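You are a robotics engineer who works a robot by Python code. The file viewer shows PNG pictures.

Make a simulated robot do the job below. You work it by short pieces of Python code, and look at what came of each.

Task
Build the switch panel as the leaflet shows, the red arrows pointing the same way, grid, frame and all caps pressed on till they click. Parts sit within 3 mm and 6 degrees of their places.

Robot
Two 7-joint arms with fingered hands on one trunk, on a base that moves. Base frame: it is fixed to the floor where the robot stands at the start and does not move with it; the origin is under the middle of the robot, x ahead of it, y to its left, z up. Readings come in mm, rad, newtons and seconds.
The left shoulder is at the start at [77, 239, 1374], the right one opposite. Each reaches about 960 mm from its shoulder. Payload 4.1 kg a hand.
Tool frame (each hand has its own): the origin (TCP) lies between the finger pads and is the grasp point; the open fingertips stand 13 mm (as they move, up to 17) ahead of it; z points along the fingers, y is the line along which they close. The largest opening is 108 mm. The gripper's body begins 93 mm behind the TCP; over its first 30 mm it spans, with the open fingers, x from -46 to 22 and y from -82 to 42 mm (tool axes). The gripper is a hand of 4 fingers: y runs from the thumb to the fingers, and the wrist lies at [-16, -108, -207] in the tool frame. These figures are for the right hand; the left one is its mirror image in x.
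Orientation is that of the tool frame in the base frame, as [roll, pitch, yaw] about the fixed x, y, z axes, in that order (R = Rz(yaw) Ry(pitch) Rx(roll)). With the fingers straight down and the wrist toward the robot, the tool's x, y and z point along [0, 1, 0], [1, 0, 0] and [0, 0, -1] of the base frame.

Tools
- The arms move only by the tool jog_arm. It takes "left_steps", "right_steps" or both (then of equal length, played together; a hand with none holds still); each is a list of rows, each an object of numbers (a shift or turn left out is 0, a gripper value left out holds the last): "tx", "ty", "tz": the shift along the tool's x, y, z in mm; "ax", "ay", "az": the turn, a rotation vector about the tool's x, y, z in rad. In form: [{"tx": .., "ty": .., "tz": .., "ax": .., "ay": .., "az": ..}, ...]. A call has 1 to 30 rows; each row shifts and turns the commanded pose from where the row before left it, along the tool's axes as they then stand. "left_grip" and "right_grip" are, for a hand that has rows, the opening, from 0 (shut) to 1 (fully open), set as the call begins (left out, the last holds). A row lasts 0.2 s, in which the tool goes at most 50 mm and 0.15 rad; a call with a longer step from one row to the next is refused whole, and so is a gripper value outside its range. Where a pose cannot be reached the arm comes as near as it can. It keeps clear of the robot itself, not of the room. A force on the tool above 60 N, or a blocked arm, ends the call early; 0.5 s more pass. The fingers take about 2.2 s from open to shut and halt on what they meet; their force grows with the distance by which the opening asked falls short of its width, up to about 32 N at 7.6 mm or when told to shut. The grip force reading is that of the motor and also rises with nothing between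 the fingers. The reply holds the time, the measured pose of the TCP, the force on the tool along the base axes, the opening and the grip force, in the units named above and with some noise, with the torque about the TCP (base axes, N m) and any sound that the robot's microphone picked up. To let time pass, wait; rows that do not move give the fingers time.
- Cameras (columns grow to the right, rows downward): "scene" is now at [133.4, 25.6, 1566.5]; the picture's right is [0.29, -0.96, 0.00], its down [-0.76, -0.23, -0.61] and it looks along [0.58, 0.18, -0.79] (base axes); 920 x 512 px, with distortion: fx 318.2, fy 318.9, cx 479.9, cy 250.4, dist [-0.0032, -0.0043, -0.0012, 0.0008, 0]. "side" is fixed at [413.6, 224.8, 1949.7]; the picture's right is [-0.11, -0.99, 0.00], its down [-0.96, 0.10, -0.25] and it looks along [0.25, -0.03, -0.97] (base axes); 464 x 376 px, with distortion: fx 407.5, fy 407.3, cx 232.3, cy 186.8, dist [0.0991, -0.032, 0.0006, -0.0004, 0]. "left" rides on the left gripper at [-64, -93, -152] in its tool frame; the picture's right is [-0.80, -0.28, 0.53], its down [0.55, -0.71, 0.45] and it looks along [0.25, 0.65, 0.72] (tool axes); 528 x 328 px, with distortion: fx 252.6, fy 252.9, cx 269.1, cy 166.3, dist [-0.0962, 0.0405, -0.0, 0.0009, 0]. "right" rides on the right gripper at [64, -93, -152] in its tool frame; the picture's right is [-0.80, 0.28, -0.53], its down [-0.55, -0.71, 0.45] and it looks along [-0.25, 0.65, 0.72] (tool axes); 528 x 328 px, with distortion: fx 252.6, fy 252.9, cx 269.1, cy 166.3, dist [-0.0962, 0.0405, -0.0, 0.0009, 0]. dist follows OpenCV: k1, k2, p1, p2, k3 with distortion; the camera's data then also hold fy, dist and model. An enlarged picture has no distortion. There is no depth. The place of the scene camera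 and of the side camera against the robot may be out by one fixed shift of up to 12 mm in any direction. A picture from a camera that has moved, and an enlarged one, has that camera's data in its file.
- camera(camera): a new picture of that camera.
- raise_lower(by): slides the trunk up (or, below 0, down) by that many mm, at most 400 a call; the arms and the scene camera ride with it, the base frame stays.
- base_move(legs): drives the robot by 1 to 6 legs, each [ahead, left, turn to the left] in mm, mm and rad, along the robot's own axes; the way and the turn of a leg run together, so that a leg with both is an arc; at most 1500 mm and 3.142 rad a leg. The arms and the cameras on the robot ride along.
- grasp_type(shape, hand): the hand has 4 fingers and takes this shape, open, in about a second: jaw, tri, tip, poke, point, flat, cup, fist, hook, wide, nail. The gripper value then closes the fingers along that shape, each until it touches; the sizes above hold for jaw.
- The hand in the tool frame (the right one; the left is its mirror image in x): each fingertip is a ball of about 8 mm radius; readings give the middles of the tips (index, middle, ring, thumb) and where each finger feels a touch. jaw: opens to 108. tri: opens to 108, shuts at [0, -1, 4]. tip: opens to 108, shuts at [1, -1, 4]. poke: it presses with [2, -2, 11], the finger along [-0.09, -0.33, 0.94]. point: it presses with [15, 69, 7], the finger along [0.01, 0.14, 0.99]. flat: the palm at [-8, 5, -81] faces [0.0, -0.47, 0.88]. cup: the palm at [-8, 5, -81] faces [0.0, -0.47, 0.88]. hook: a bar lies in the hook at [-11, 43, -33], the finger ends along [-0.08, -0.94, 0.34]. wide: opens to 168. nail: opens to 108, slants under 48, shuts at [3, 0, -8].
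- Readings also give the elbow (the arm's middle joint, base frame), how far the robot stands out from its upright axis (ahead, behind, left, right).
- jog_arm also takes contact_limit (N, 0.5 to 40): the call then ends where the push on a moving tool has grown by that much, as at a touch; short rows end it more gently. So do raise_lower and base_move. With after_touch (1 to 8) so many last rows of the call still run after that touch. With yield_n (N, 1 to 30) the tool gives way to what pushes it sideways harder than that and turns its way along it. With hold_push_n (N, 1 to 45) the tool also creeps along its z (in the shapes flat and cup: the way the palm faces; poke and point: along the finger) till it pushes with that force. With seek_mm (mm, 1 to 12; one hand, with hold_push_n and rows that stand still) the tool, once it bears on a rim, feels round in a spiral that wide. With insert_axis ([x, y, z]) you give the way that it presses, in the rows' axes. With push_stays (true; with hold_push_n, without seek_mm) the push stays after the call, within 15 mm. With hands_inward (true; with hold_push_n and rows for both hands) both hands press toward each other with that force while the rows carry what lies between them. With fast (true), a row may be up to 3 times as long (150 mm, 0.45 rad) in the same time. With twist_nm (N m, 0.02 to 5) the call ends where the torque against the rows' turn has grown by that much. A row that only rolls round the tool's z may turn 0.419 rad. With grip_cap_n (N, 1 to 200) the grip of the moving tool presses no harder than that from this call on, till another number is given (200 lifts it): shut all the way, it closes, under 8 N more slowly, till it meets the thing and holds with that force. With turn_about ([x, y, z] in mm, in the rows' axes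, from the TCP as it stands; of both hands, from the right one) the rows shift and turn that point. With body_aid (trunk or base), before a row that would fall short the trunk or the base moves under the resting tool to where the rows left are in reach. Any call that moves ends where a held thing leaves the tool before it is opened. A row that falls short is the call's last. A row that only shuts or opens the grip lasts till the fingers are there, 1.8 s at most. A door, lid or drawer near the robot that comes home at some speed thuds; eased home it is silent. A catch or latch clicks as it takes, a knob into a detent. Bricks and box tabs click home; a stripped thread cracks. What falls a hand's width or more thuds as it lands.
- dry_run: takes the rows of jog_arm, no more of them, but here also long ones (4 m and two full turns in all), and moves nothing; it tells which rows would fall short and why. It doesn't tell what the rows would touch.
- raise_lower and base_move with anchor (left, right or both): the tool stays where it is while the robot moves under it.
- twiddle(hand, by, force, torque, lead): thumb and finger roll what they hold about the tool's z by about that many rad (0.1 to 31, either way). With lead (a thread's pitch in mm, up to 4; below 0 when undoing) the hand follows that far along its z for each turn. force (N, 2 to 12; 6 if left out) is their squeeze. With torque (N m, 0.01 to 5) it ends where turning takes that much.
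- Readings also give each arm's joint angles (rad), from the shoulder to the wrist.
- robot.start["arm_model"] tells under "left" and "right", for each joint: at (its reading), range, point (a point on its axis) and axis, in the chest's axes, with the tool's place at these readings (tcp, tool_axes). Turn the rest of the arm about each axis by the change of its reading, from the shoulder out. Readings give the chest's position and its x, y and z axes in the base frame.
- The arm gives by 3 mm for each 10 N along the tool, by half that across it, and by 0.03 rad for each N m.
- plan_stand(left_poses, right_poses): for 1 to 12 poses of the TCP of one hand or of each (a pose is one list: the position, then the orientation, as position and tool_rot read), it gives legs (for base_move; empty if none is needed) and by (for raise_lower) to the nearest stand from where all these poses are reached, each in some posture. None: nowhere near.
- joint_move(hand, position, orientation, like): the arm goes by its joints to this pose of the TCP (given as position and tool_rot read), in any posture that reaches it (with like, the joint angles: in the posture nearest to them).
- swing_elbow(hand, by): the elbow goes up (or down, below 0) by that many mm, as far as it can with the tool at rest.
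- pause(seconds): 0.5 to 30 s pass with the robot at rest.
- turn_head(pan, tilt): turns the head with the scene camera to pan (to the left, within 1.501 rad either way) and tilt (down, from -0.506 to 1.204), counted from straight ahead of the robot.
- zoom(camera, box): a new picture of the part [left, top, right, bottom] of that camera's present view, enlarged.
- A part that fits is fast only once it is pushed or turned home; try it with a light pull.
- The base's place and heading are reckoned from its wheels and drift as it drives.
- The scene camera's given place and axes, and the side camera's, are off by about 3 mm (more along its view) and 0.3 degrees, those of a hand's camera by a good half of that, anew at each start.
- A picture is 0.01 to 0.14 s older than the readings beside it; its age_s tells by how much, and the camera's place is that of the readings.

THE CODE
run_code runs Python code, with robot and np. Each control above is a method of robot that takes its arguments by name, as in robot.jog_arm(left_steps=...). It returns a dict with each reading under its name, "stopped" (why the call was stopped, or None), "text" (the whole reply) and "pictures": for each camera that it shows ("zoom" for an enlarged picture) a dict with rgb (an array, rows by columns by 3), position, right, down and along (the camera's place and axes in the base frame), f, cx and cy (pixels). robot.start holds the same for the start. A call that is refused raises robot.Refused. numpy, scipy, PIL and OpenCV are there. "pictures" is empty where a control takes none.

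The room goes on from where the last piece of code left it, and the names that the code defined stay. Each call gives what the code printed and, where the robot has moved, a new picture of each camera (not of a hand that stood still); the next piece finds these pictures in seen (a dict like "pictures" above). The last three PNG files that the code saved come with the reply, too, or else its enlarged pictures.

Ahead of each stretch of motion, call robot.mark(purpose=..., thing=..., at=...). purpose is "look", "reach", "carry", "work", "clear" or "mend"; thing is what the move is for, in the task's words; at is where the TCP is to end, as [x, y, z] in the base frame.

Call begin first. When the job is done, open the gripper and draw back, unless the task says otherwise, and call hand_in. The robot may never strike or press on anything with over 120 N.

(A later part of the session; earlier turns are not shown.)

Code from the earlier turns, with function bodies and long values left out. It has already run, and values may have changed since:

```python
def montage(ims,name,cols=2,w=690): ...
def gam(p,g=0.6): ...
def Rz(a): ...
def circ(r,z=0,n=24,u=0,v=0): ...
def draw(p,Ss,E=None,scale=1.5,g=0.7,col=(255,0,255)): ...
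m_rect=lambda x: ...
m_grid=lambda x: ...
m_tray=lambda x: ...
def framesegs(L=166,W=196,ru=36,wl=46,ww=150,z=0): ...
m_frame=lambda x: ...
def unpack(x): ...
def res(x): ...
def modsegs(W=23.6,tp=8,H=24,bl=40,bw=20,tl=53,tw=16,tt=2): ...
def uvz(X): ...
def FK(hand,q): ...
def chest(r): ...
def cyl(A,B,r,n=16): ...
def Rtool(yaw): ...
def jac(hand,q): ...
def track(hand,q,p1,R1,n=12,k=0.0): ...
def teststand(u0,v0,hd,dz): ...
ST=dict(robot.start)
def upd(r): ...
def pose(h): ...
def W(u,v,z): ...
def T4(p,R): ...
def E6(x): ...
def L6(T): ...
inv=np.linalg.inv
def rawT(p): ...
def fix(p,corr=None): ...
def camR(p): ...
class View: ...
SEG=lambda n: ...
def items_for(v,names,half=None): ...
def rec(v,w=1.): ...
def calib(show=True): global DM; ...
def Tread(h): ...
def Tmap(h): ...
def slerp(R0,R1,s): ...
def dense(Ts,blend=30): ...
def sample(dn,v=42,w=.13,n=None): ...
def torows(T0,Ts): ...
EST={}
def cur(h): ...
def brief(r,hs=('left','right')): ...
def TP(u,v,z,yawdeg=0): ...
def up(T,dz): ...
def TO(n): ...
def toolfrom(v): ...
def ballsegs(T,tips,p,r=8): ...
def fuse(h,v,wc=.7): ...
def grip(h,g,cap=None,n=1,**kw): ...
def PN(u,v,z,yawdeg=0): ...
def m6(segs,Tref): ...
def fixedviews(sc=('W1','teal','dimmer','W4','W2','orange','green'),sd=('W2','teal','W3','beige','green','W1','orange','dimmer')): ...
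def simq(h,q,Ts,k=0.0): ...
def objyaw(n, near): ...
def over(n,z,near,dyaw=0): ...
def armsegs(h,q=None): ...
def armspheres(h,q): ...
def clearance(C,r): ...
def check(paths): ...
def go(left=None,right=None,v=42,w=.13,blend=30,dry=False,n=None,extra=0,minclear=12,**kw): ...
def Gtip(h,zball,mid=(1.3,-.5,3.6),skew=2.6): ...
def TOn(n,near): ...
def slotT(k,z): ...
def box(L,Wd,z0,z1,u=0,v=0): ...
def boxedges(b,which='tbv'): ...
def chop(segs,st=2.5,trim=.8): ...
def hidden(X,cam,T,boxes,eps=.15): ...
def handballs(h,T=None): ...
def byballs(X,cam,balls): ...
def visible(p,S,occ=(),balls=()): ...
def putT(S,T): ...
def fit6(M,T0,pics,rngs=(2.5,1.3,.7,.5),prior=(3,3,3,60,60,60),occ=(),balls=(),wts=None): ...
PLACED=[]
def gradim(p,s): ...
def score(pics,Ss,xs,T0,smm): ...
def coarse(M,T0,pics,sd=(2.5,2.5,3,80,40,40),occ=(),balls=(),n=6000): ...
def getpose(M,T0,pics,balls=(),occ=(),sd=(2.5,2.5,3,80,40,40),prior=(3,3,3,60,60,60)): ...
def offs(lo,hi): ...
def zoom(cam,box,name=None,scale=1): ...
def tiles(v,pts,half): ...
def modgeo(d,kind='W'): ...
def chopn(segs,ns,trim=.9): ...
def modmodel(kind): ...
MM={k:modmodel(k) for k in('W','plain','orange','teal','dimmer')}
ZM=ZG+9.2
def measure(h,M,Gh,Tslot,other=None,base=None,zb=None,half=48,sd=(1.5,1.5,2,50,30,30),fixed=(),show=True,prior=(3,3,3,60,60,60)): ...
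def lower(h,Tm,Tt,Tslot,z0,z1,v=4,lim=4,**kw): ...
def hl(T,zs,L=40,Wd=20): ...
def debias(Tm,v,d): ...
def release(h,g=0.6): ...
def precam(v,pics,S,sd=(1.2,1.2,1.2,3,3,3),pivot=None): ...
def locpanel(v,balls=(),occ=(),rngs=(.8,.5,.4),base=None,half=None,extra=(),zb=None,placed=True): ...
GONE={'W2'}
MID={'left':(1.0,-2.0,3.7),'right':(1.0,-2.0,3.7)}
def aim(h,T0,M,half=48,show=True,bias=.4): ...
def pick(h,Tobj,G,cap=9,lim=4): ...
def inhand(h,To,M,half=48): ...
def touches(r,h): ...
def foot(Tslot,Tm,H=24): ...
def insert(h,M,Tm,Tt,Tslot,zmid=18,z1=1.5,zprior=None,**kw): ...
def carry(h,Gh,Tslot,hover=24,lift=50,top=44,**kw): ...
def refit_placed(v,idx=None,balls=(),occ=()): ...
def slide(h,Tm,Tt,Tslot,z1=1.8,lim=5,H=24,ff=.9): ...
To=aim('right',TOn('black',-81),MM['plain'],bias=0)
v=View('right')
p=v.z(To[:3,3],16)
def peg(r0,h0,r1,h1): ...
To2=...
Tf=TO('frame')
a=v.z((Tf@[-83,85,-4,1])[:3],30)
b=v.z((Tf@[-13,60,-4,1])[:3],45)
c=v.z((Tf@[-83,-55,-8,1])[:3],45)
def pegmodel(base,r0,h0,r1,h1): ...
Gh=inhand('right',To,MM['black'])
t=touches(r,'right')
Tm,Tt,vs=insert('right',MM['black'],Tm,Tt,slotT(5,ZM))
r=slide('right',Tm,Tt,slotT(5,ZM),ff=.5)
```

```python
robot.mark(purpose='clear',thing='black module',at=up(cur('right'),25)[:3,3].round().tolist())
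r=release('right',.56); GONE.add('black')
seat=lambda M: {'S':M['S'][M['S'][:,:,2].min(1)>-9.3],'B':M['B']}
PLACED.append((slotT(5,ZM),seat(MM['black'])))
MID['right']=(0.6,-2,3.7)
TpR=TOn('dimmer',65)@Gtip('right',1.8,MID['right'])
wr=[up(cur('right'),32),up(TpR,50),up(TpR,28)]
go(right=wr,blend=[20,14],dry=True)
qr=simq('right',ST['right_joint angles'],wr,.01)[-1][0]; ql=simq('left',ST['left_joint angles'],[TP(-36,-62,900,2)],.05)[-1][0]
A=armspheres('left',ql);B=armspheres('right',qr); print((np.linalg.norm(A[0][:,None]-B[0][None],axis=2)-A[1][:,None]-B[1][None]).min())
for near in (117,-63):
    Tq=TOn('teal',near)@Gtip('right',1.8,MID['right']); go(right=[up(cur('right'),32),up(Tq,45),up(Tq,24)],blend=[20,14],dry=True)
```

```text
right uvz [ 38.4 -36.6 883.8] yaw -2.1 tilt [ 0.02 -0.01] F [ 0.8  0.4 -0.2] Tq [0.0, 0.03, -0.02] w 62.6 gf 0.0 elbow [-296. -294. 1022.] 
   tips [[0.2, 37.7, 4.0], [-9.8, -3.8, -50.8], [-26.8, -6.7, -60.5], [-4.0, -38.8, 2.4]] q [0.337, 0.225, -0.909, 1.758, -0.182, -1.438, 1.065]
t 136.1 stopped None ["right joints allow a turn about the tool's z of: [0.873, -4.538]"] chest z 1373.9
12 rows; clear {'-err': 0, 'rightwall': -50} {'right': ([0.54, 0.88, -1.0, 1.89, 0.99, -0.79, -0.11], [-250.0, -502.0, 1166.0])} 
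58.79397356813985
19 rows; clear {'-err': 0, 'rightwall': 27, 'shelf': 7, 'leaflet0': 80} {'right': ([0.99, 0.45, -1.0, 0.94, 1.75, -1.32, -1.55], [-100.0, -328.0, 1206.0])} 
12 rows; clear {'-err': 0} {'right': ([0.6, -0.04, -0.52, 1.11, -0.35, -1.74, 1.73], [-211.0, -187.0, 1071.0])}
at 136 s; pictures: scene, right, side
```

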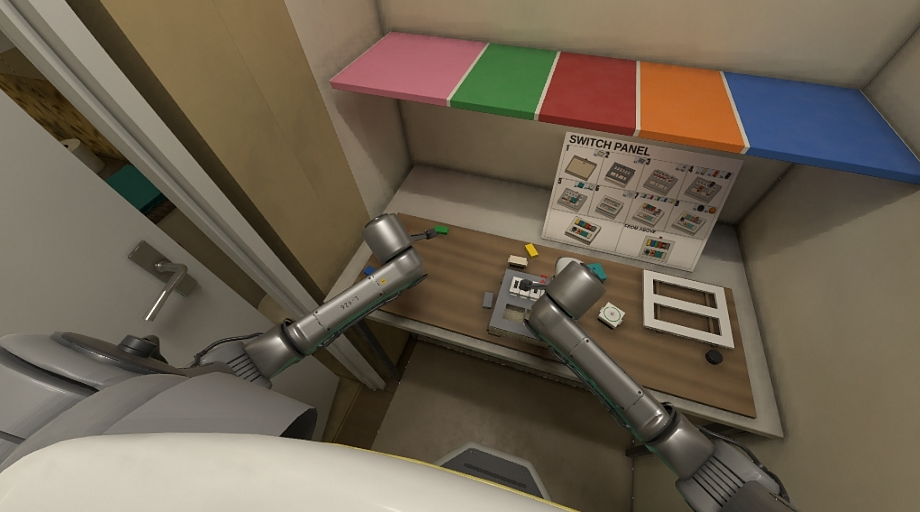

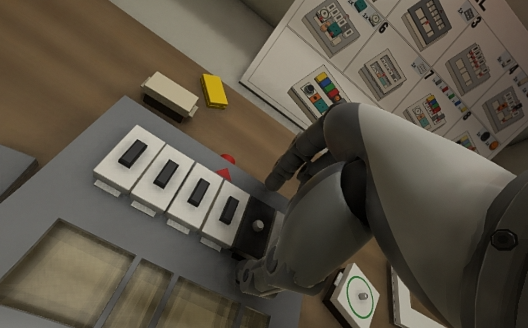

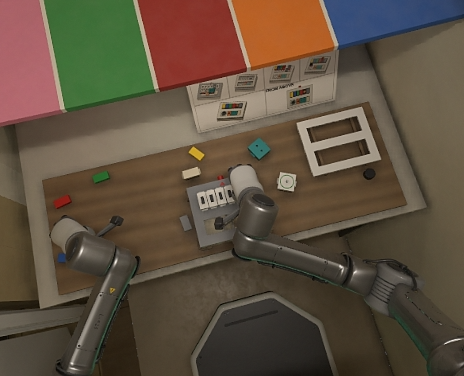

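```python
Gfr=T4([35.1,6,3.5],Rtool(0)); TpF=TO('frame')@Gfr
wr=[up(cur('right'),32),up(TpF,62),up(TpF,42)]
go(right=wr,blend=[20,14],dry=True)
qr=simq('right',ST['right_joint angles'],wr,.01)[-1][0]
for n,near in (('dimmer',-115),('teal',-63),('beige',-87)):
    Tq=TOn(n,near)@Gtip('left',1.8,MID['left'])
    o=simq('left',ST['left_joint angles'],[TP(-36,-25,900,2),up(Tq,45),Tq],.02)
    for q,e,el,wri in o[1:]:
        A=armspheres('left',q);B=armspheres('right',qr); print(n,q,round(e,1),el,round((np.linalg.norm(A[0][:,None]-B[0][None],axis=2)-A[1][:,None]-B[1][None]).min()),{k:round(d) for k,d in clearance(*A).items() if d<60 and k!='table'})
```

```text
11 rows; clear {'-err': 0, 'rightwall': -13, 'leaflet0': 76, 'leaflet1': 68, 'leaflet2': 72} {'right': ([0.38, 0.7, -0.58, 1.6, 0.4, -1.01, 0.68], [-282.0, -465.0, 1106.0])} 
dimmer [ 1.11  0.16 -1.31  1.22  1.61 -0.95 -0.89] 0.0 [ -88.52  199.37 1209.03] 47 {}
dimmer [ 1.04  0.08 -1.28  1.08  1.58 -0.95 -1.  ] 0.0 [-106.53  179.92 1182.35] 76 {}
teal [ 0.94  0.19 -1.15  1.22  0.88 -0.83  0.1 ] 0.0 [-115.9   231.35 1161.13] 130 {}
teal [ 0.92  0.14 -1.17  1.09  0.9  -0.73  0.03] 0.0 [-125.94  213.8  1148.57] 147 {}
beige [ 0.94  0.65 -1.19  1.46  1.55 -0.83 -0.69] 0.0 [-123.14  395.86 1215.32] 299 {'shelf': 54}
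beige [ 0.88  0.58 -1.16  1.35  1.53 -0.83 -0.79] 0.0 [-131.21  376.91 1186.24] 309 {}
at 136 s; pictures: scene, side
```

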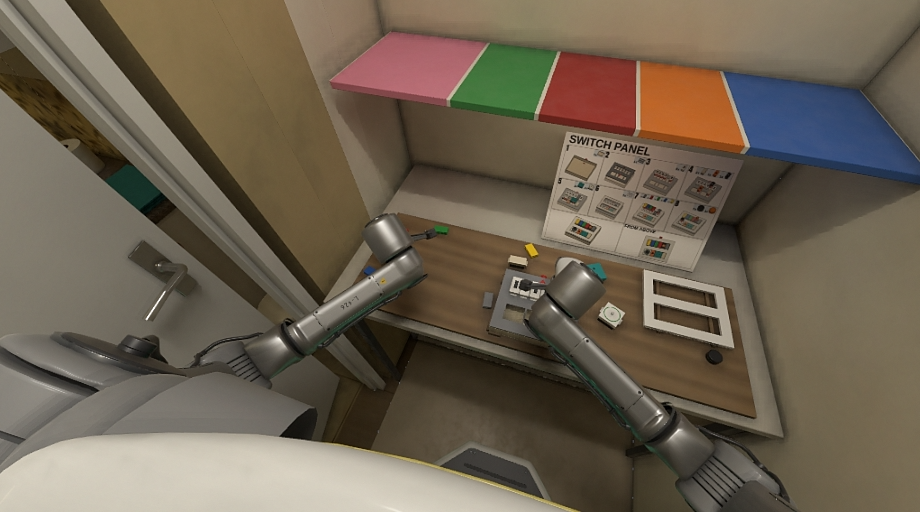

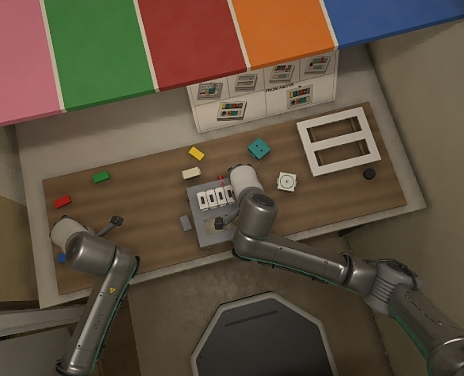

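```python
def swung(h,q,dz):
    q=np.array(q,float); p0,R0,pts0,_=FK(h,q); out=[]
    for sgn in (1,-1):
        qq=q.copy(); prev=None; L=[]
        for i in range(40):
            p,R,J,pts,axs=jac(h,qq); n=np.linalg.svd(J)[2][-1]
            n=n*(sgn*np.sign(n[2]) if prev is None else np.sign(n@prev)); prev=n
            qq,_,pts,_=track(h,qq+.04*n,p0,R0,n=1); L.append((qq.copy(),pts[3][2]-pts0[3][2]))
        out.append(L)
    L=min(out,key=lambda L:L[2][1]*-np.sign(dz)); 
    for k,(qq,d) in enumerate(L):
        if abs(d)>=abs(dz) or (k and abs(d)<abs(L[k-1][1])): return qq,d
    return L[-1]
cp,cR=chest(ST)
for dz in (-10,-15,-20):
    q,d=swung('right',ST['right_joint angles'],dz); print(dz,round(d),uvz(cR@FK('right',q)[2][3]+cp).round(),[o[2].round() for o in simq('right',q,wr+[TpF],.01)])
Tw=TP(140,-285,925,0); q=simq('right',ST['right_joint angles'],[wr[0],Tw],.01)[-1]; print(q)
for dz in (-20,-35,-50):
    qq,d=swung('right',q[0],dz); print(dz,round(d),qq,uvz(cR@FK('right',qq)[2][3]+cp).round(),[o[2].round() for o in simq('right',qq,wr[1:]+[TpF],.01)])
```

```text
-10 -12 [-321. -265. 1011.] [array([-309., -263., 1015.]), array([-288., -443., 1087.]), array([-290., -439., 1084.]), array([-293., -427., 1075.])]
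-15 -15 [-330. -253. 1008.] [array([-318., -252., 1012.]), array([-290., -432., 1079.]), array([-292., -429., 1076.]), array([-295., -418., 1068.])]
-20 -20 [-347. -228. 1003.] [array([-334., -228., 1007.]), array([-292., -410., 1065.]), array([-294., -408., 1063.]), array([-297., -399., 1057.])]
(array([ 0.39,  0.64, -0.59,  1.73,  0.33, -1.18,  0.74]), np.float64(0.00034714039078520364), array([-275.87, -442.68, 1094.25]), array([  30.39, -300.17, 1131.99]))
-20 -22 [ 0.36  0.54 -0.47  1.72  0.29 -1.22  0.63] [-283. -416. 1073.] [array([-288., -443., 1087.]), array([-290., -439., 1084.]), array([-293., -427., 1075.])]
-35 -37 [ 0.34  0.46 -0.39  1.71  0.25 -1.25  0.53] [-288. -391. 1058.] [array([-291., -421., 1072.]), array([-293., -418., 1069.]), array([-296., -408., 1062.])]
-50 -52 [ 0.32  0.36 -0.28  1.7   0.2  -1.29  0.41] [-291. -359. 1042.] [array([-292., -391., 1055.]), array([-295., -390., 1054.]), array([-299., -383., 1049.])]
at 136 s; pictures: none, as the robot has not moved
```

```python
robot.mark(purpose='clear',thing='black module',at=up(TpF,42)[:3,3].round().tolist())
r=upd(robot.swing_elbow(hand='right',by=-18)); EST.pop('right',None); brief(r,['right'])
r=go(right=[up(cur('right'),32),up(TpF,60),up(TpF,46)],blend=[20,10],minclear=20); print(r['stands out'])
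```

```text
right uvz [ 37.2 -36.  886.9] yaw -1.9 tilt [ 0.02 -0.01] F [ 0.1  0.1 -0.2] Tq [-0.01, 0.0, -0.02] w 62.6 gf 0.1 elbow [-327. -260. 1007.] 
   tips [[0.2, 37.7, 4.0], [-9.8, -3.8, -50.8], [-26.8, -6.7, -60.5], [-4.0, -38.8, 2.4]] q [0.26, 0.122, -0.792, 1.74, -0.258, -1.415, 0.918]
t 136.9 stopped None [] chest z 1374.2
11 rows; clear {'-err': 0, 'rightwall': 16, 'leaflet0': 79, 'leaflet1': 70, 'leaflet2': 72} {'right': ([0.35, 0.6, -0.44, 1.59, 0.37, -1.08, 0.54], [-289.0, -437.0, 1083.0])} 
Traceback (most recent call last):
  File "code80", line 4, in <module>
    r=go(right=[up(cur('right'),32),up(TpF,60),up(TpF,46)],blend=[20,10],minclear=20); print(r['stands out'])
  File "code37", line 41, in go
    assert ok and all(d>=minclear for k,d in cl.items() if k!='-err'),'not moved'
           ^^^^^^^^^^^^^^^^^^^^^^^^^^^^^^^^^^^^^^^^^^^^^^^^^^^^^^^^^^
AssertionError: not moved
at 137 s; pictures: scene, side
```

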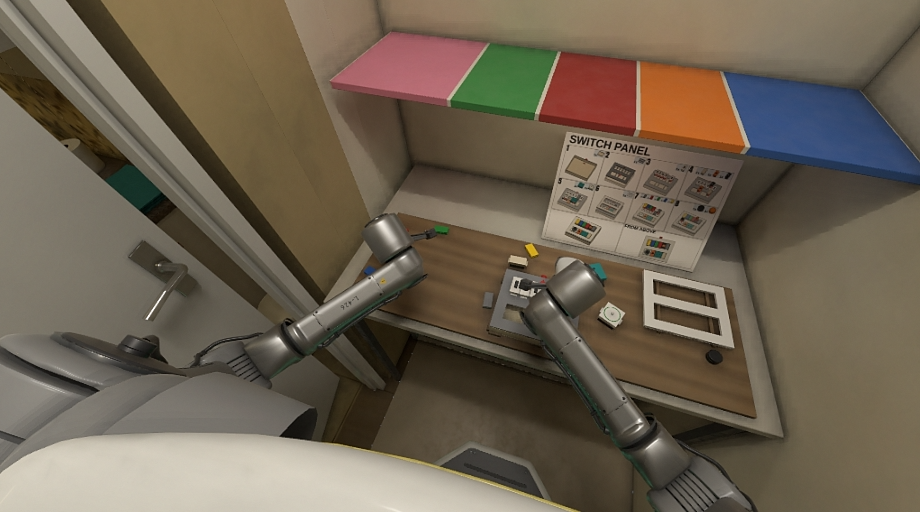

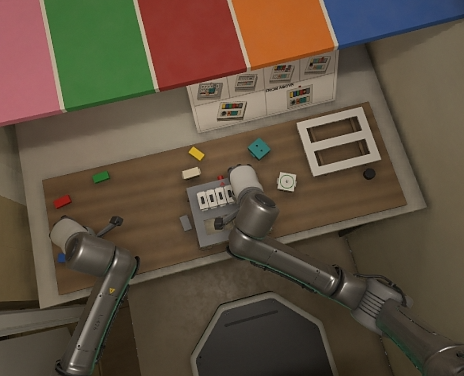

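```python
Tw=TP(148,-338,900,-11)
r=go(right=[up(cur('right'),32),up(Tw,14),Tw],blend=[20,10],minclear=20); print(r['stands out'])
calib()
To=aim('left',TOn('orange',43),MM['orange'],bias=0)
```

```text
11 rows; clear {'-err': 0, 'rightwall': 42, 'leaflet1': 74, 'leaflet2': 76} {'right': ([0.34, 0.52, -0.41, 1.6, 0.2, -1.18, 0.72], [-289.0, -412.0, 1067.0])} 
right reading - plan (tool axes) [-0.5  1.1  1.4  0.6  3.2  3.1]
right uvz [ 149.  -338.7  898.6] yaw -11.2 tilt [0. 0.] F [ 0.3 -0.1 -0.5] Tq [-0.02, 0.0, -0.01] w 62.6 gf 0.0 elbow [-289. -426. 1076.] 
   tips [[0.2, 37.7, 4.0], [-9.8, -3.8, -50.8], [-26.8, -6.7, -60.5], [-4.0, -38.8, 2.4]] q [0.339, 0.56, -0.449, 1.616, 0.22, -1.176, 0.764]
t 139.5 stopped None ["right joints allow a turn about the tool's z of: [2.443, -2.269]"] chest z 1374.8
[728.0, 289.0, 525.0, 505.0]
D [-0.89  0.49 -0.37 -0.95  0.37 -0.92] {'scene': array([-5.35,  6.02, 11.99, -2.75,  0.52,  2.01]), 'left': array([ 0.07,  2.21, -0.08, -0.74,  0.49, -3.48]), 'right': array([ 1.24, -1.14,  0.44,  1.1 ,  2.69, -0.43])} rms 0.73
part seen - map [ 0.1  1.   0.1  0.1  0.2 -1.4] [('left', 140, 0.05)] cam-reading [-0.8  0.7  0.2  0.4  1.   0.3]
at 139 s; pictures: scene, right, side, b.png
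```

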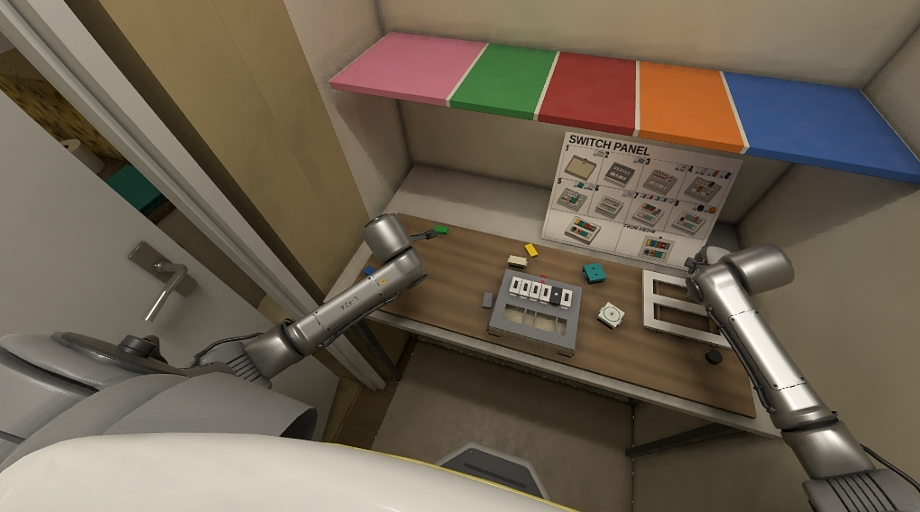

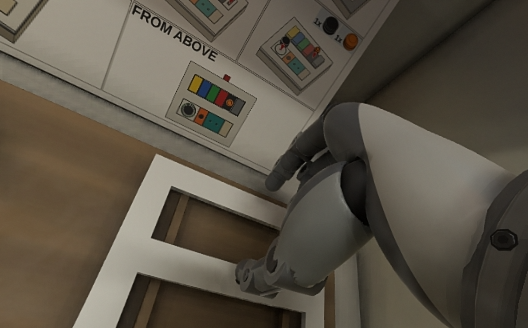

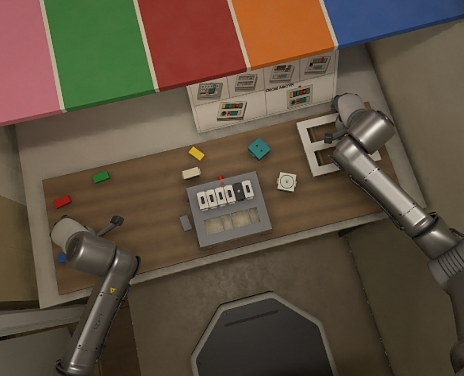

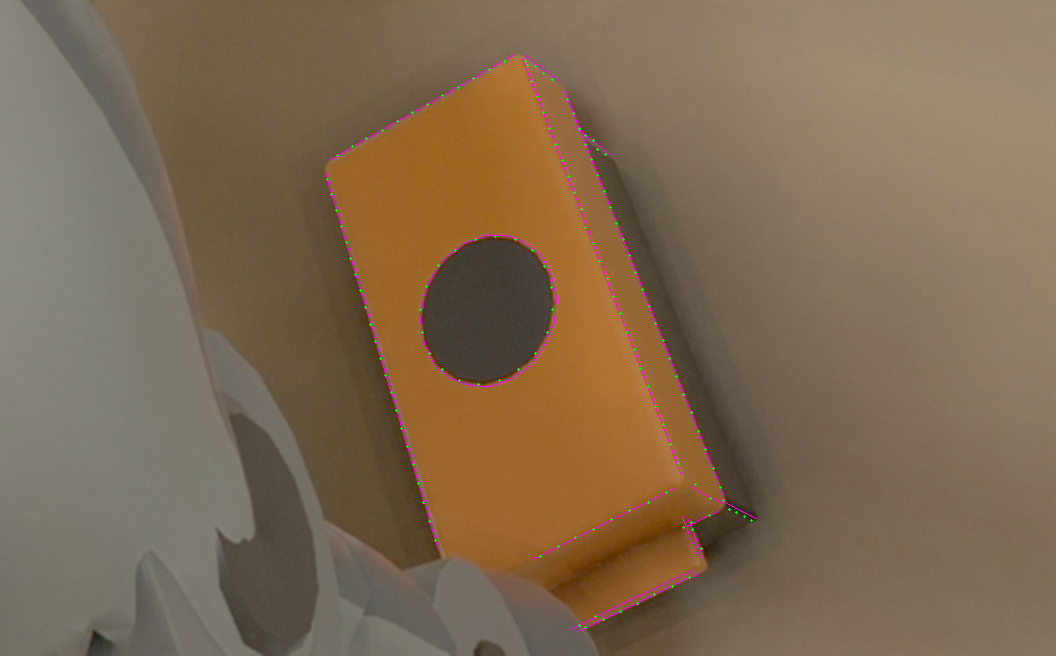

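```python
VS=View('scene'); locpanel(VS,placed=False,extra=['teal','beige','dimmer']); refit_placed(VS)
MID['left']=(1.3,-2,3.7)
robot.mark(purpose='reach',thing='orange module',at=(To@Gtip('left',1.8,MID['left']))[:3,3].round().tolist())
r=pick('left',To,Gtip('left',1.8,MID['left']))
Gh=inhand('left',To,MM['orange']); t=touches(r,'left'); print(t)
assert t and t[0] and t[3] and t[0][1]-t[3][1]<48
robot.mark(purpose='carry',thing='orange module',at=W(-34,12.5,881).round().tolist())
r=carry('left',Gh,slotT('orange',ZM),lift=52,hover=22,top=42)
Tm,Tt,vs=measure('left',MM['orange'],Gh,slotT('orange',ZM)); print(foot(slotT('orange',ZM),Tm))
```

```text
scene located [-2.  -2.1  0.1 -2.5  2.  -0.2] (630, 0.06, 0.93)
0 [ 36.26  62.62 874.51] -0.7 [('scene', 169, 0.09)]
1 [ 35.83  38.04 874.49] 0.0 [('scene', 179, 0.04)]
2 [ 36.11  12.96 874.49] -0.5 [('scene', 182, 0.04)]
3 [ 35.79 -12.21 874.5 ] -0.0 [('scene', 167, 0.08)]
4 [ 36.54 -62.61 874.5 ] -0.1 [('scene', 165, 0.08)]
5 [ 36.45 -37.4  874.5 ] 0.4 [('scene', 163, 0.08)]
left reading - plan (tool axes) [-0.4 -0.6 -0.4 -0.4  0.3  2.1]
left uvz [ 21.8 373.7 862.4] yaw 45.1 tilt [0. 0.] F [ 0.3 -0.2  1.3] Tq [0.01, -0.01, 0.01] w 67.8 gf 0.0 elbow [-382.  435. 1049.] 
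   tips [[0.5, 39.9, 5.0], [9.7, -3.7, -50.7], [26.5, -7.4, -59.2], [4.3, -39.1, 2.8]] q [0.093, 0.585, -0.501, 1.824, -0.08, -1.468, 1.395]
t 141.0 stopped None ["left joints allow a turn about the tool's z of: [1.571, -2.793]"] chest z 1374.8
left uvz [ 21.8 373.7 862.6] yaw 45.1 tilt [0. 0.] F [ 0.4  0.7 -0.3] Tq [0.01, -0.01, 0.0] w 39.7 gf 8.9 elbow [-382.  435. 1049.] 
   tips [[-0.7, 23.7, 3.4], [8.9, -4.3, -52.8], [27.1, -7.7, -60.3], [3.2, -33.8, 3.2]] q [0.093, 0.585, -0.501, 1.824, -0.08, -1.468, 1.395]
t 142.7 stopped None ['left_mean force: [-0.06, 0.14, 0.18]', 'left_touch: [[0.1, 17.4, 5.5], -, -, [3.1, -27.4, 3.5]]', 'right_mean force: [0.03, 0.1, 0.08]', "left joints allow a turn about the tool's z of: [1.571, -2.793]"] chest z 1374.8
moved by the grip [-2.2 -2.1  1.9  7.9 26.4  5.6] part in tool [ 0.7  -5.29  5.29] [('left', 108, 0.04)]
[[0.1, 17.4, 5.5], None, None, [3.1, -27.4, 3.5]]
12 rows; clear {'-err': 0} {'left': ([0.27, 0.25, -1.03, 1.92, -0.26, -1.55, 1.15], [-323.0, 297.0, 1016.0])} 
left reading - plan (tool axes) [-2.2 -0.   1.5  1.   3.6 -8.7]
left uvz [-30.8  10.  900.5] yaw 2.6 tilt [ 0.03 -0.01] F [-0.1 -0.6 -0.1] Tq [-0.02, -0.01, 0.03] w 36.7 gf 9.3 elbow [-317.  302. 1016.] 
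   tips [[-0.7, 23.7, 3.4], [8.9, -1.4, -63.1], [26.2, -5.1, -70.7], [3.0, -33.1, 3.9]] q [0.293, 0.26, -1.061, 1.93, -0.246, -1.576, 1.197]
t 145.8 stopped None ['left_touch: [[-0.3, 17.6, 5.5], -, -, [2.9, -27.3, 5.3]]', "left joints allow a turn about the tool's z of: [5.76, -0.873]"] chest z 1373.1
left located [-0.5  0.1  0.5  0.5  4.4 -0.3] (1403, 0.14, 0.74)
part vs place [  1.25  -2.67  20.05   7.99 -19.74  13.59] [('left', 109, 0.04)]
tool cam [-29.84   9.51 900.77] cam-reading [-0.52  0.93 -0.28  5.35 -4.78 -0.49] part in tool [ 0.73 -5.05  6.12]
[ 1.72 -2.47 -3.95]
at 146 s; pictures: scene, left, side, b.png, a.png
```

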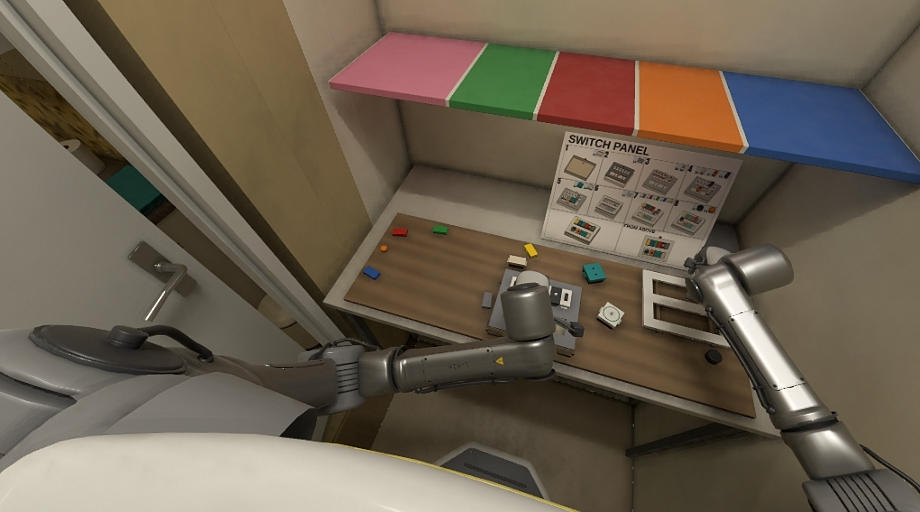

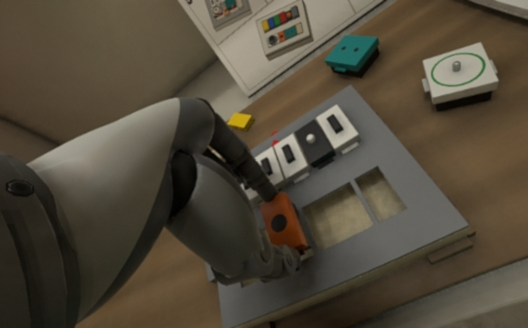

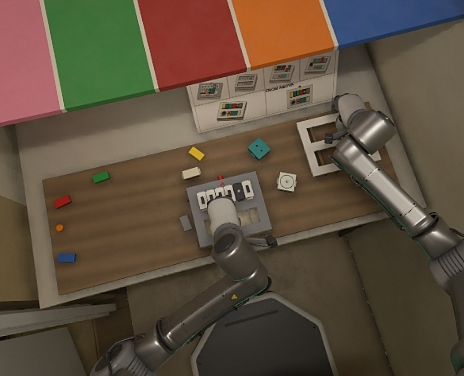

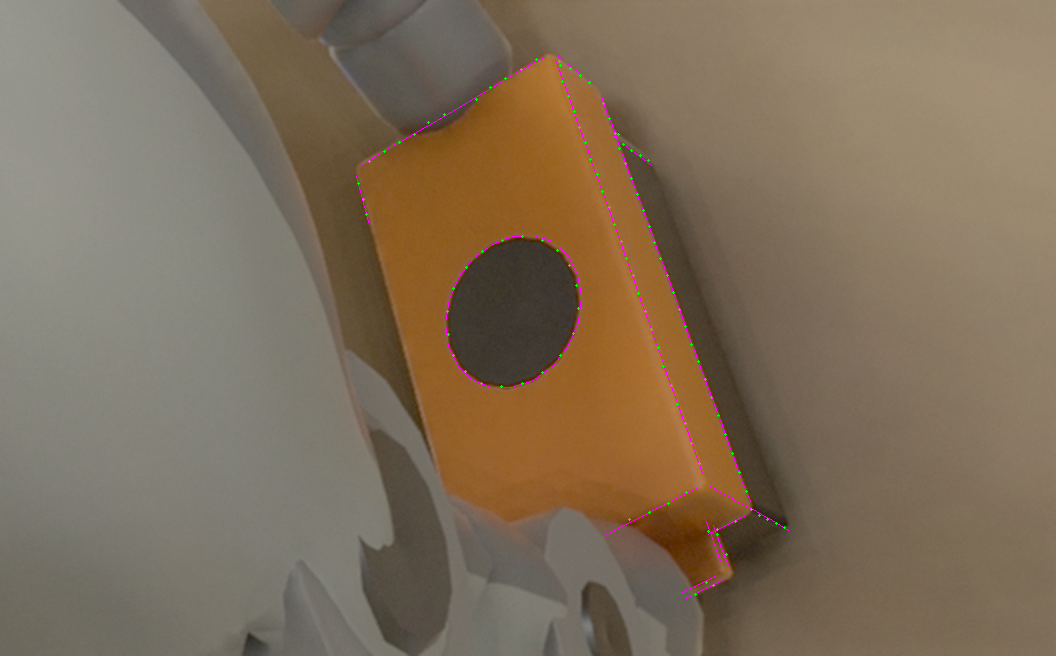

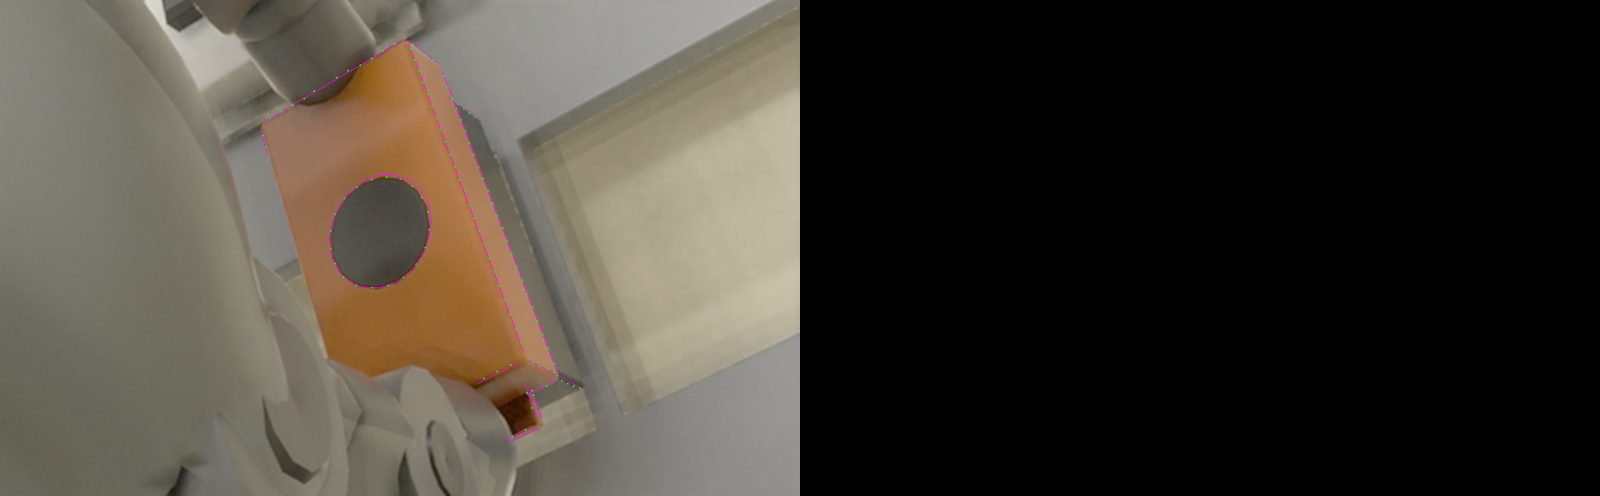

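```python
rec(vs[0])
Tm,Tt,vs=insert('left',MM['orange'],Tm,Tt,slotT('orange',ZM))
r=slide('left',Tm,Tt,slotT('orange',ZM),ff=.5)
```

```text
left reading - plan (tool axes) [ 2.5 -1.6  0.6 -4.3  1.   4.1]
left uvz [-32.6  14.6 898. ] yaw 1.6 tilt [ 0.01 -0.02] F [-0.3 -0.3  0.3] Tq [0.0, -0.03, 0.0] w 35.8 gf 9.3 elbow [-316.  310. 1016.] 
   tips [[-0.7, 23.7, 3.4], [8.9, -1.4, -63.1], [26.2, -5.1, -70.7], [3.0, -33.1, 3.9]] q [0.291, 0.274, -1.049, 1.939, -0.211, -1.562, 1.18]
t 146.9 stopped None ['left_touch: [[-0.8, 17.6, 5.5], -, -, [3.3, -27.9, 5.0]]', "left joints allow a turn about the tool's z of: [5.76, -0.873]"] chest z 1373.1
left located [-1.1 -0.2 -0.   1.   2.7 -0.4] (1461, 0.16, 0.72)
part vs place [ 0.6   0.92 16.77 -0.04 -4.09 -5.23] [('left', 108, 0.05)]
tool cam [-30.47  13.   897.79] cam-reading [-1.66  2.12  0.21  2.99 -1.39  1.01] part in tool [ 0.79 -4.97  6.51]
foot [ 0.61  0.86 -7.08] rot [-0.04 -4.09 -5.23]
left reading - plan (tool axes) [-0.2 -2.4 -0.2 -2.   3.4 -1. ]
left uvz [-32.9  11.8 882.9] yaw 1.6 tilt [ 0.   -0.01] F [-1.8 -0.1 -0.1] Tq [0.02, 0.04, 0.02] w 37.3 gf 8.6 elbow [-319.  309. 1012.] 
   tips [[0.9, 22.4, 3.8], [8.9, -1.4, -63.1], [26.2, -5.1, -70.7], [3.1, -34.4, 2.9]] q [0.281, 0.272, -1.056, 1.902, -0.223, -1.524, 1.19]
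t 148.4 stopped None ['left_touch: [[0.5, 16.1, 5.0], -, -, [3.0, -27.5, 4.9]]', "left joints allow a turn about the tool's z of: [5.76, -0.873]"] chest z 1373.1
went down 15.1 of 15.1
at 148 s; pictures: scene, left, side, a.png
```

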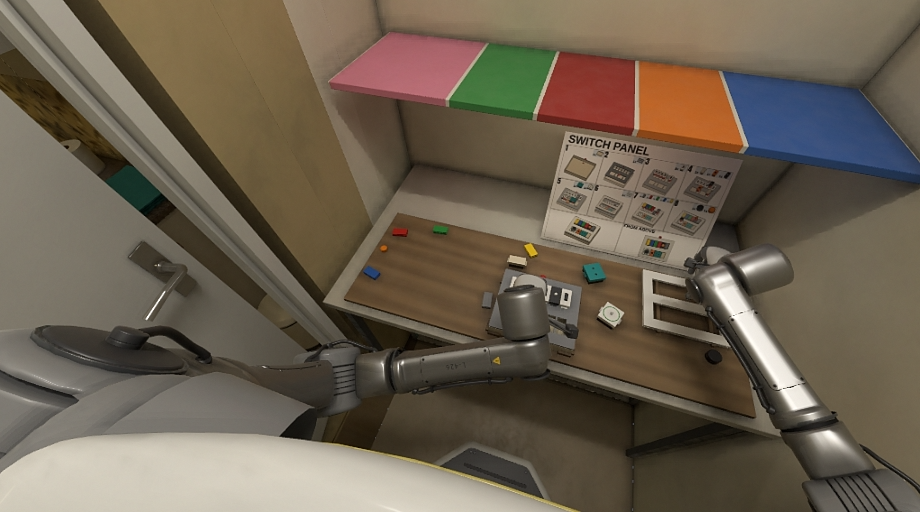

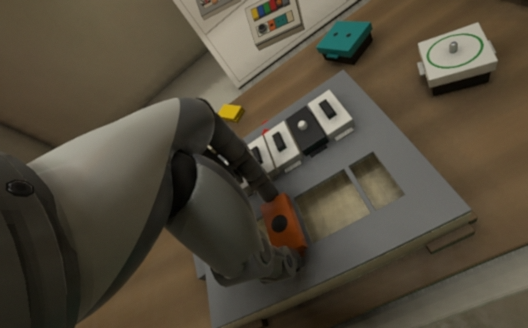

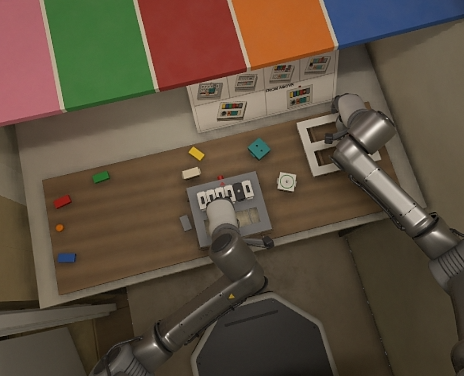

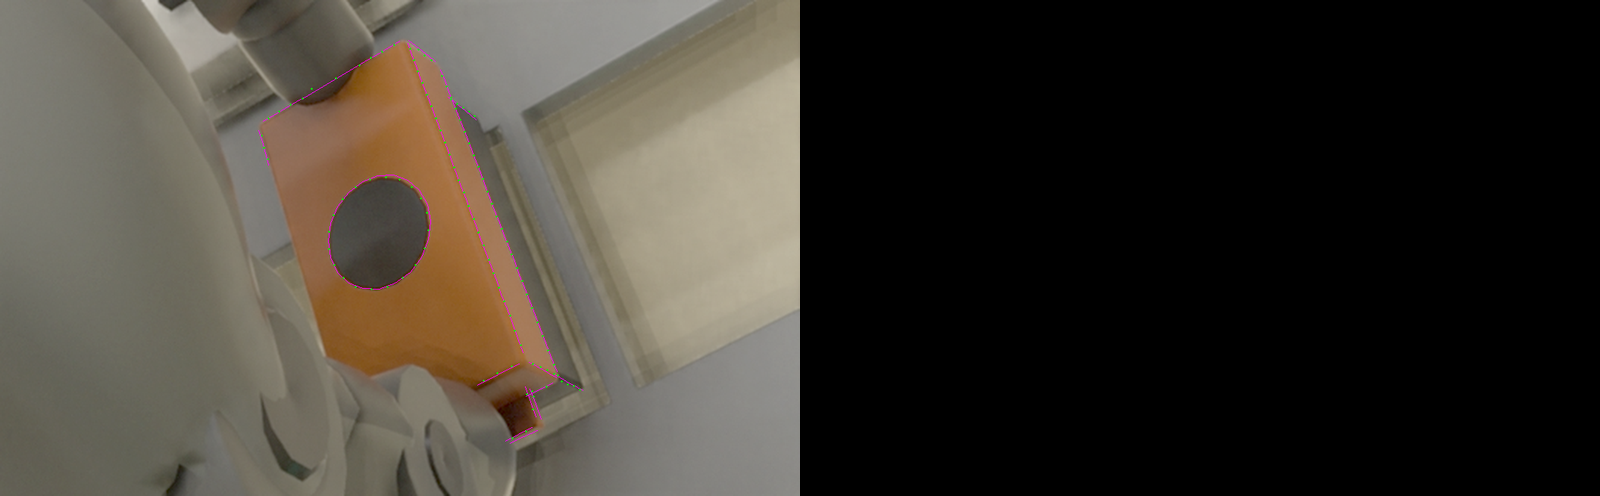

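```python
def release(h,g=0.5,centre=True):
    tp=np.array(ST[h+'_fingertips']); dy=float(np.clip((tp[0,1]+tp[3,1])/2+1.0,-5.5,2)) if centre else 0
    r=upd(robot.jog_arm(**{h+'_steps':[{'tz':-.2,'ty':dy*.25},{'tz':-.6,'ty':dy*.4},{'tz':-.8,'ty':dy*.35}],h+'_grip':g})); EST.pop(h,None); brief(r,[h]); return r
robot.mark(purpose='clear',thing='orange module',at=up(cur('left'),25)[:3,3].round().tolist())
r=release('left',.5); GONE.add('orange'); PLACED.append((slotT('orange',ZM),seat(MM['orange'])))
Tp=TOn('beige',-87)@Gtip('left',1.8,MID['left'])
robot.mark(purpose='reach',thing='beige blank module',at=Tp[:3,3].round().tolist())
r=go(left=[up(cur('left'),30),up(Tp,46),up(Tp,22)],blend=[12,12],extra=1,left_grip=.56)
To=aim('left',TOn('beige',-87),MM['plain'],bias=0)
assert np.linalg.norm(L6(inv(TOn('beige',-87))@To)[:3])<3.5
r=pick('left',To,Gtip('left',1.8,MID['left']))
Gh=inhand('left',To,MM['plain']); t=touches(r,'left'); print(t)
```

```text
left uvz [-36.7  12.8 885. ] yaw 1.6 tilt [ 0.01 -0.01] F [-0.8  0.4  0.4] Tq [0.02, 0.01, -0.02] w 56.2 gf 0.0 elbow [-320.  309. 1016.] 
   tips [[-0.1, 34.6, 4.2], [9.3, -3.8, -57.9], [27.9, -6.9, -66.9], [3.3, -39.9, 2.8]] q [0.281, 0.279, -1.068, 1.92, -0.225, -1.538, 1.203]
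t 149.5 stopped None ["left joints allow a turn about the tool's z of: [5.76, -0.873]"] chest z 1372.5
15 rows; clear {'-err': 0, 'leftwall': 40, 'jamb': 51, 'shelf': 58} {'left': ([0.91, 0.62, -1.16, 1.4, 1.54, -0.84, -0.75], [-129.0, 383.0, 1199.0])} 
left reading - plan (tool axes) [-0.4 -0.6  1.7 -1.8 -1.4  1.6]
left uvz [123.   74.3 881.9] yaw -84.5 tilt [-0. -0.] F [ 0.5  0.2 -0.6] Tq [-0.02, -0.02, 0.01] w 62.5 gf 0.0 elbow [-131.  391. 1201.] 
   tips [[0.5, 37.8, 3.6], [10.1, -4.1, -51.2], [27.1, -6.7, -59.4], [4.4, -38.5, 3.2]] q [0.913, 0.63, -1.189, 1.433, 1.536, -0.815, -0.724]
t 153.0 stopped None ["left joints allow a turn about the tool's z of: [1.222, -3.665]"] chest z 1373.5
part seen - map [-1.1 -0.3 -0.2  0.8  0.8  0.9] [('left', 125, 0.04)] cam-reading [ 0.3 -1.1 -1.  -0.8  0.5 -2.5]
left reading - plan (tool axes) [ 1.   1.3  0.8 -1.8 -1.4  0.5]
left uvz [124.2  73.6 860.6] yaw -84.4 tilt [-0. -0.] F [ 0.7 -0.   0.3] Tq [-0.04, -0.01, 0.01] w 62.5 gf 0.1 elbow [-131.  380. 1193.] 
   tips [[0.5, 37.8, 3.6], [10.1, -4.1, -51.2], [27.1, -6.7, -59.4], [4.4, -38.5, 3.2]] q [0.895, 0.597, -1.189, 1.374, 1.539, -0.803, -0.77]
t 154.4 stopped None ["left joints allow a turn about the tool's z of: [1.047, -3.491]"] chest z 1373.5
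left uvz [124.2  74.  860.7] yaw -84.4 tilt [-0. -0.] F [ 0.3 -0.1  0.1] Tq [0.02, 0.01, -0.03] w 40.3 gf 9.2 elbow [-131.  380. 1193.] 
   tips [[0.2, 25.3, 3.8], [9.6, -4.1, -52.9], [26.7, -6.5, -60.6], [3.7, -32.0, 2.7]] q [0.895, 0.599, -1.189, 1.375, 1.539, -0.803, -0.77]
t 155.9 stopped None ['left_mean force: [-0.15, 0.13, 0.16]', 'left_touch: [[-0.4, 19.3, 4.7], -, -, [2.8, -26.5, 3.1]]', 'right_mean force: [0.24, -0.22, -0.1]', "left joints allow a turn about the tool's z of: [1.047, -3.491]"] chest z 1373.5
moved by the grip [ 0.   0.6 -0.4 -2.4 13.1  8.7] part in tool [ 0.39 -2.59  6.31] [('left', 94, 0.04)]
[[-0.4, 19.3, 4.7], None, None, [2.8, -26.5, 3.1]]
at 156 s; pictures: scene, left, side, b.png
```

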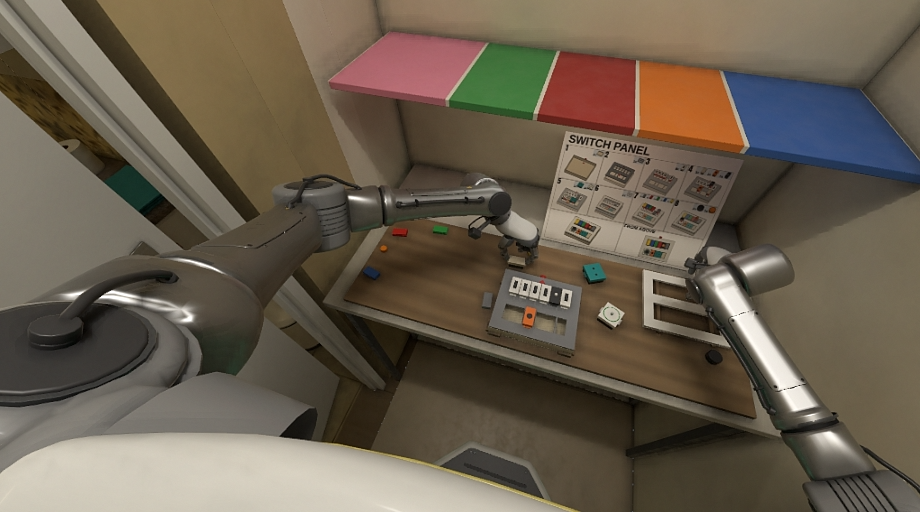

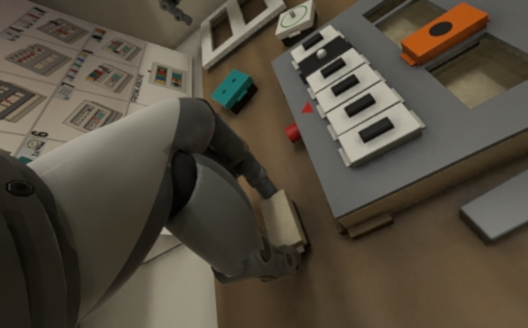

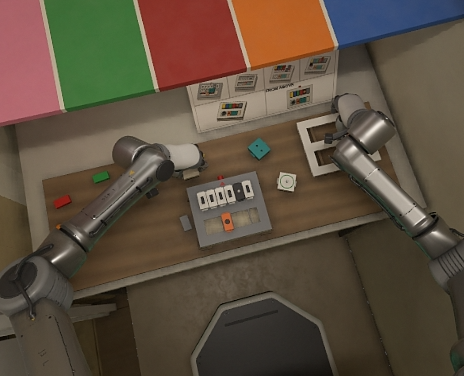

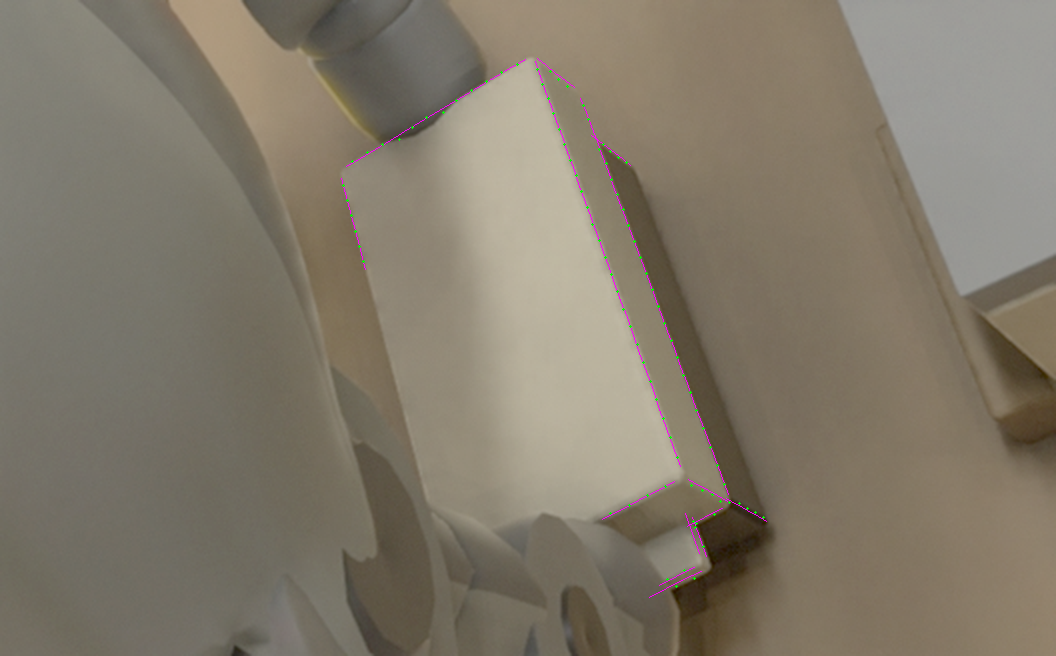

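```python
VS=View('scene'); locpanel(VS,placed=False,extra=['teal','dimmer']); refit_placed(VS,idx=[6])
robot.mark(purpose='carry',thing='beige blank module',at=W(-34,-62.5,881).round().tolist())
r=carry('left',Gh,slotT('beige',ZM),lift=62,hover=22,top=42)
Tm,Tt,vs=measure('left',MM['plain'],Gh,slotT('beige',ZM),fixed=()); print(foot(slotT('beige',ZM),Tm))
montage([draw(p,S,E) for (p,S),E in zip(vs[0].items,vs[0].Es)],'b.png',2,700)
```

```text
scene located [-0.8 -1.2 -0.5 -1.5  0.4 -0.3] (541, 0.06, 0.91)
6 [-36.16  12.77 874.5 ] 0.0 [('scene', 167, 0.04)]
15 rows; clear {'-err': 0, 'leftwall': 42, 'jamb': 57, 'shelf': 49} {'left': ([0.4, 0.13, -1.15, 1.8, -0.23, -1.63, 1.29], [-280.0, 246.0, 1025.0])} 
left reading - plan (tool axes) [-0.2 -1.6 -0.1 -1.6  5.8  5.3]
left uvz [-35.1 -63.  902.9] yaw 1.9 tilt [0.02 0.01] F [ 0.4 -0.2  0.7] Tq [0.0, 0.0, 0.0] w 39.2 gf 9.5 elbow [-275.  255. 1025.] 
   tips [[-1.5, 24.1, 3.8], [9.9, -1.9, -63.9], [26.6, -5.2, -71.1], [3.7, -32.0, 2.7]] q [0.421, 0.148, -1.185, 1.808, -0.211, -1.648, 1.319]
t 160.4 stopped None ['left_touch: [[0.0, 19.2, 4.6], -, -, [2.2, -26.5, 3.6]]', "left joints allow a turn about the tool's z of: [4.887, -0.524]"] chest z 1372.2
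left located [ 2.   0.   0.2  2.7 -5.1  3.7] (380, 0.13, 0.79)
part vs place [ -1.24  -1.54  21.66 -24.91  19.15  -7.19] [('left', 90, 0.06)]
tool cam [-34.06 -63.74 901.81] cam-reading [-0.82  1.03  1.09 -4.09  3.38 -1.77] part in tool [-0.13 -3.34  5.59]
[-1.7  -2.14 -2.33]
at 160 s; pictures: scene, left, side, a.png, b.png
```

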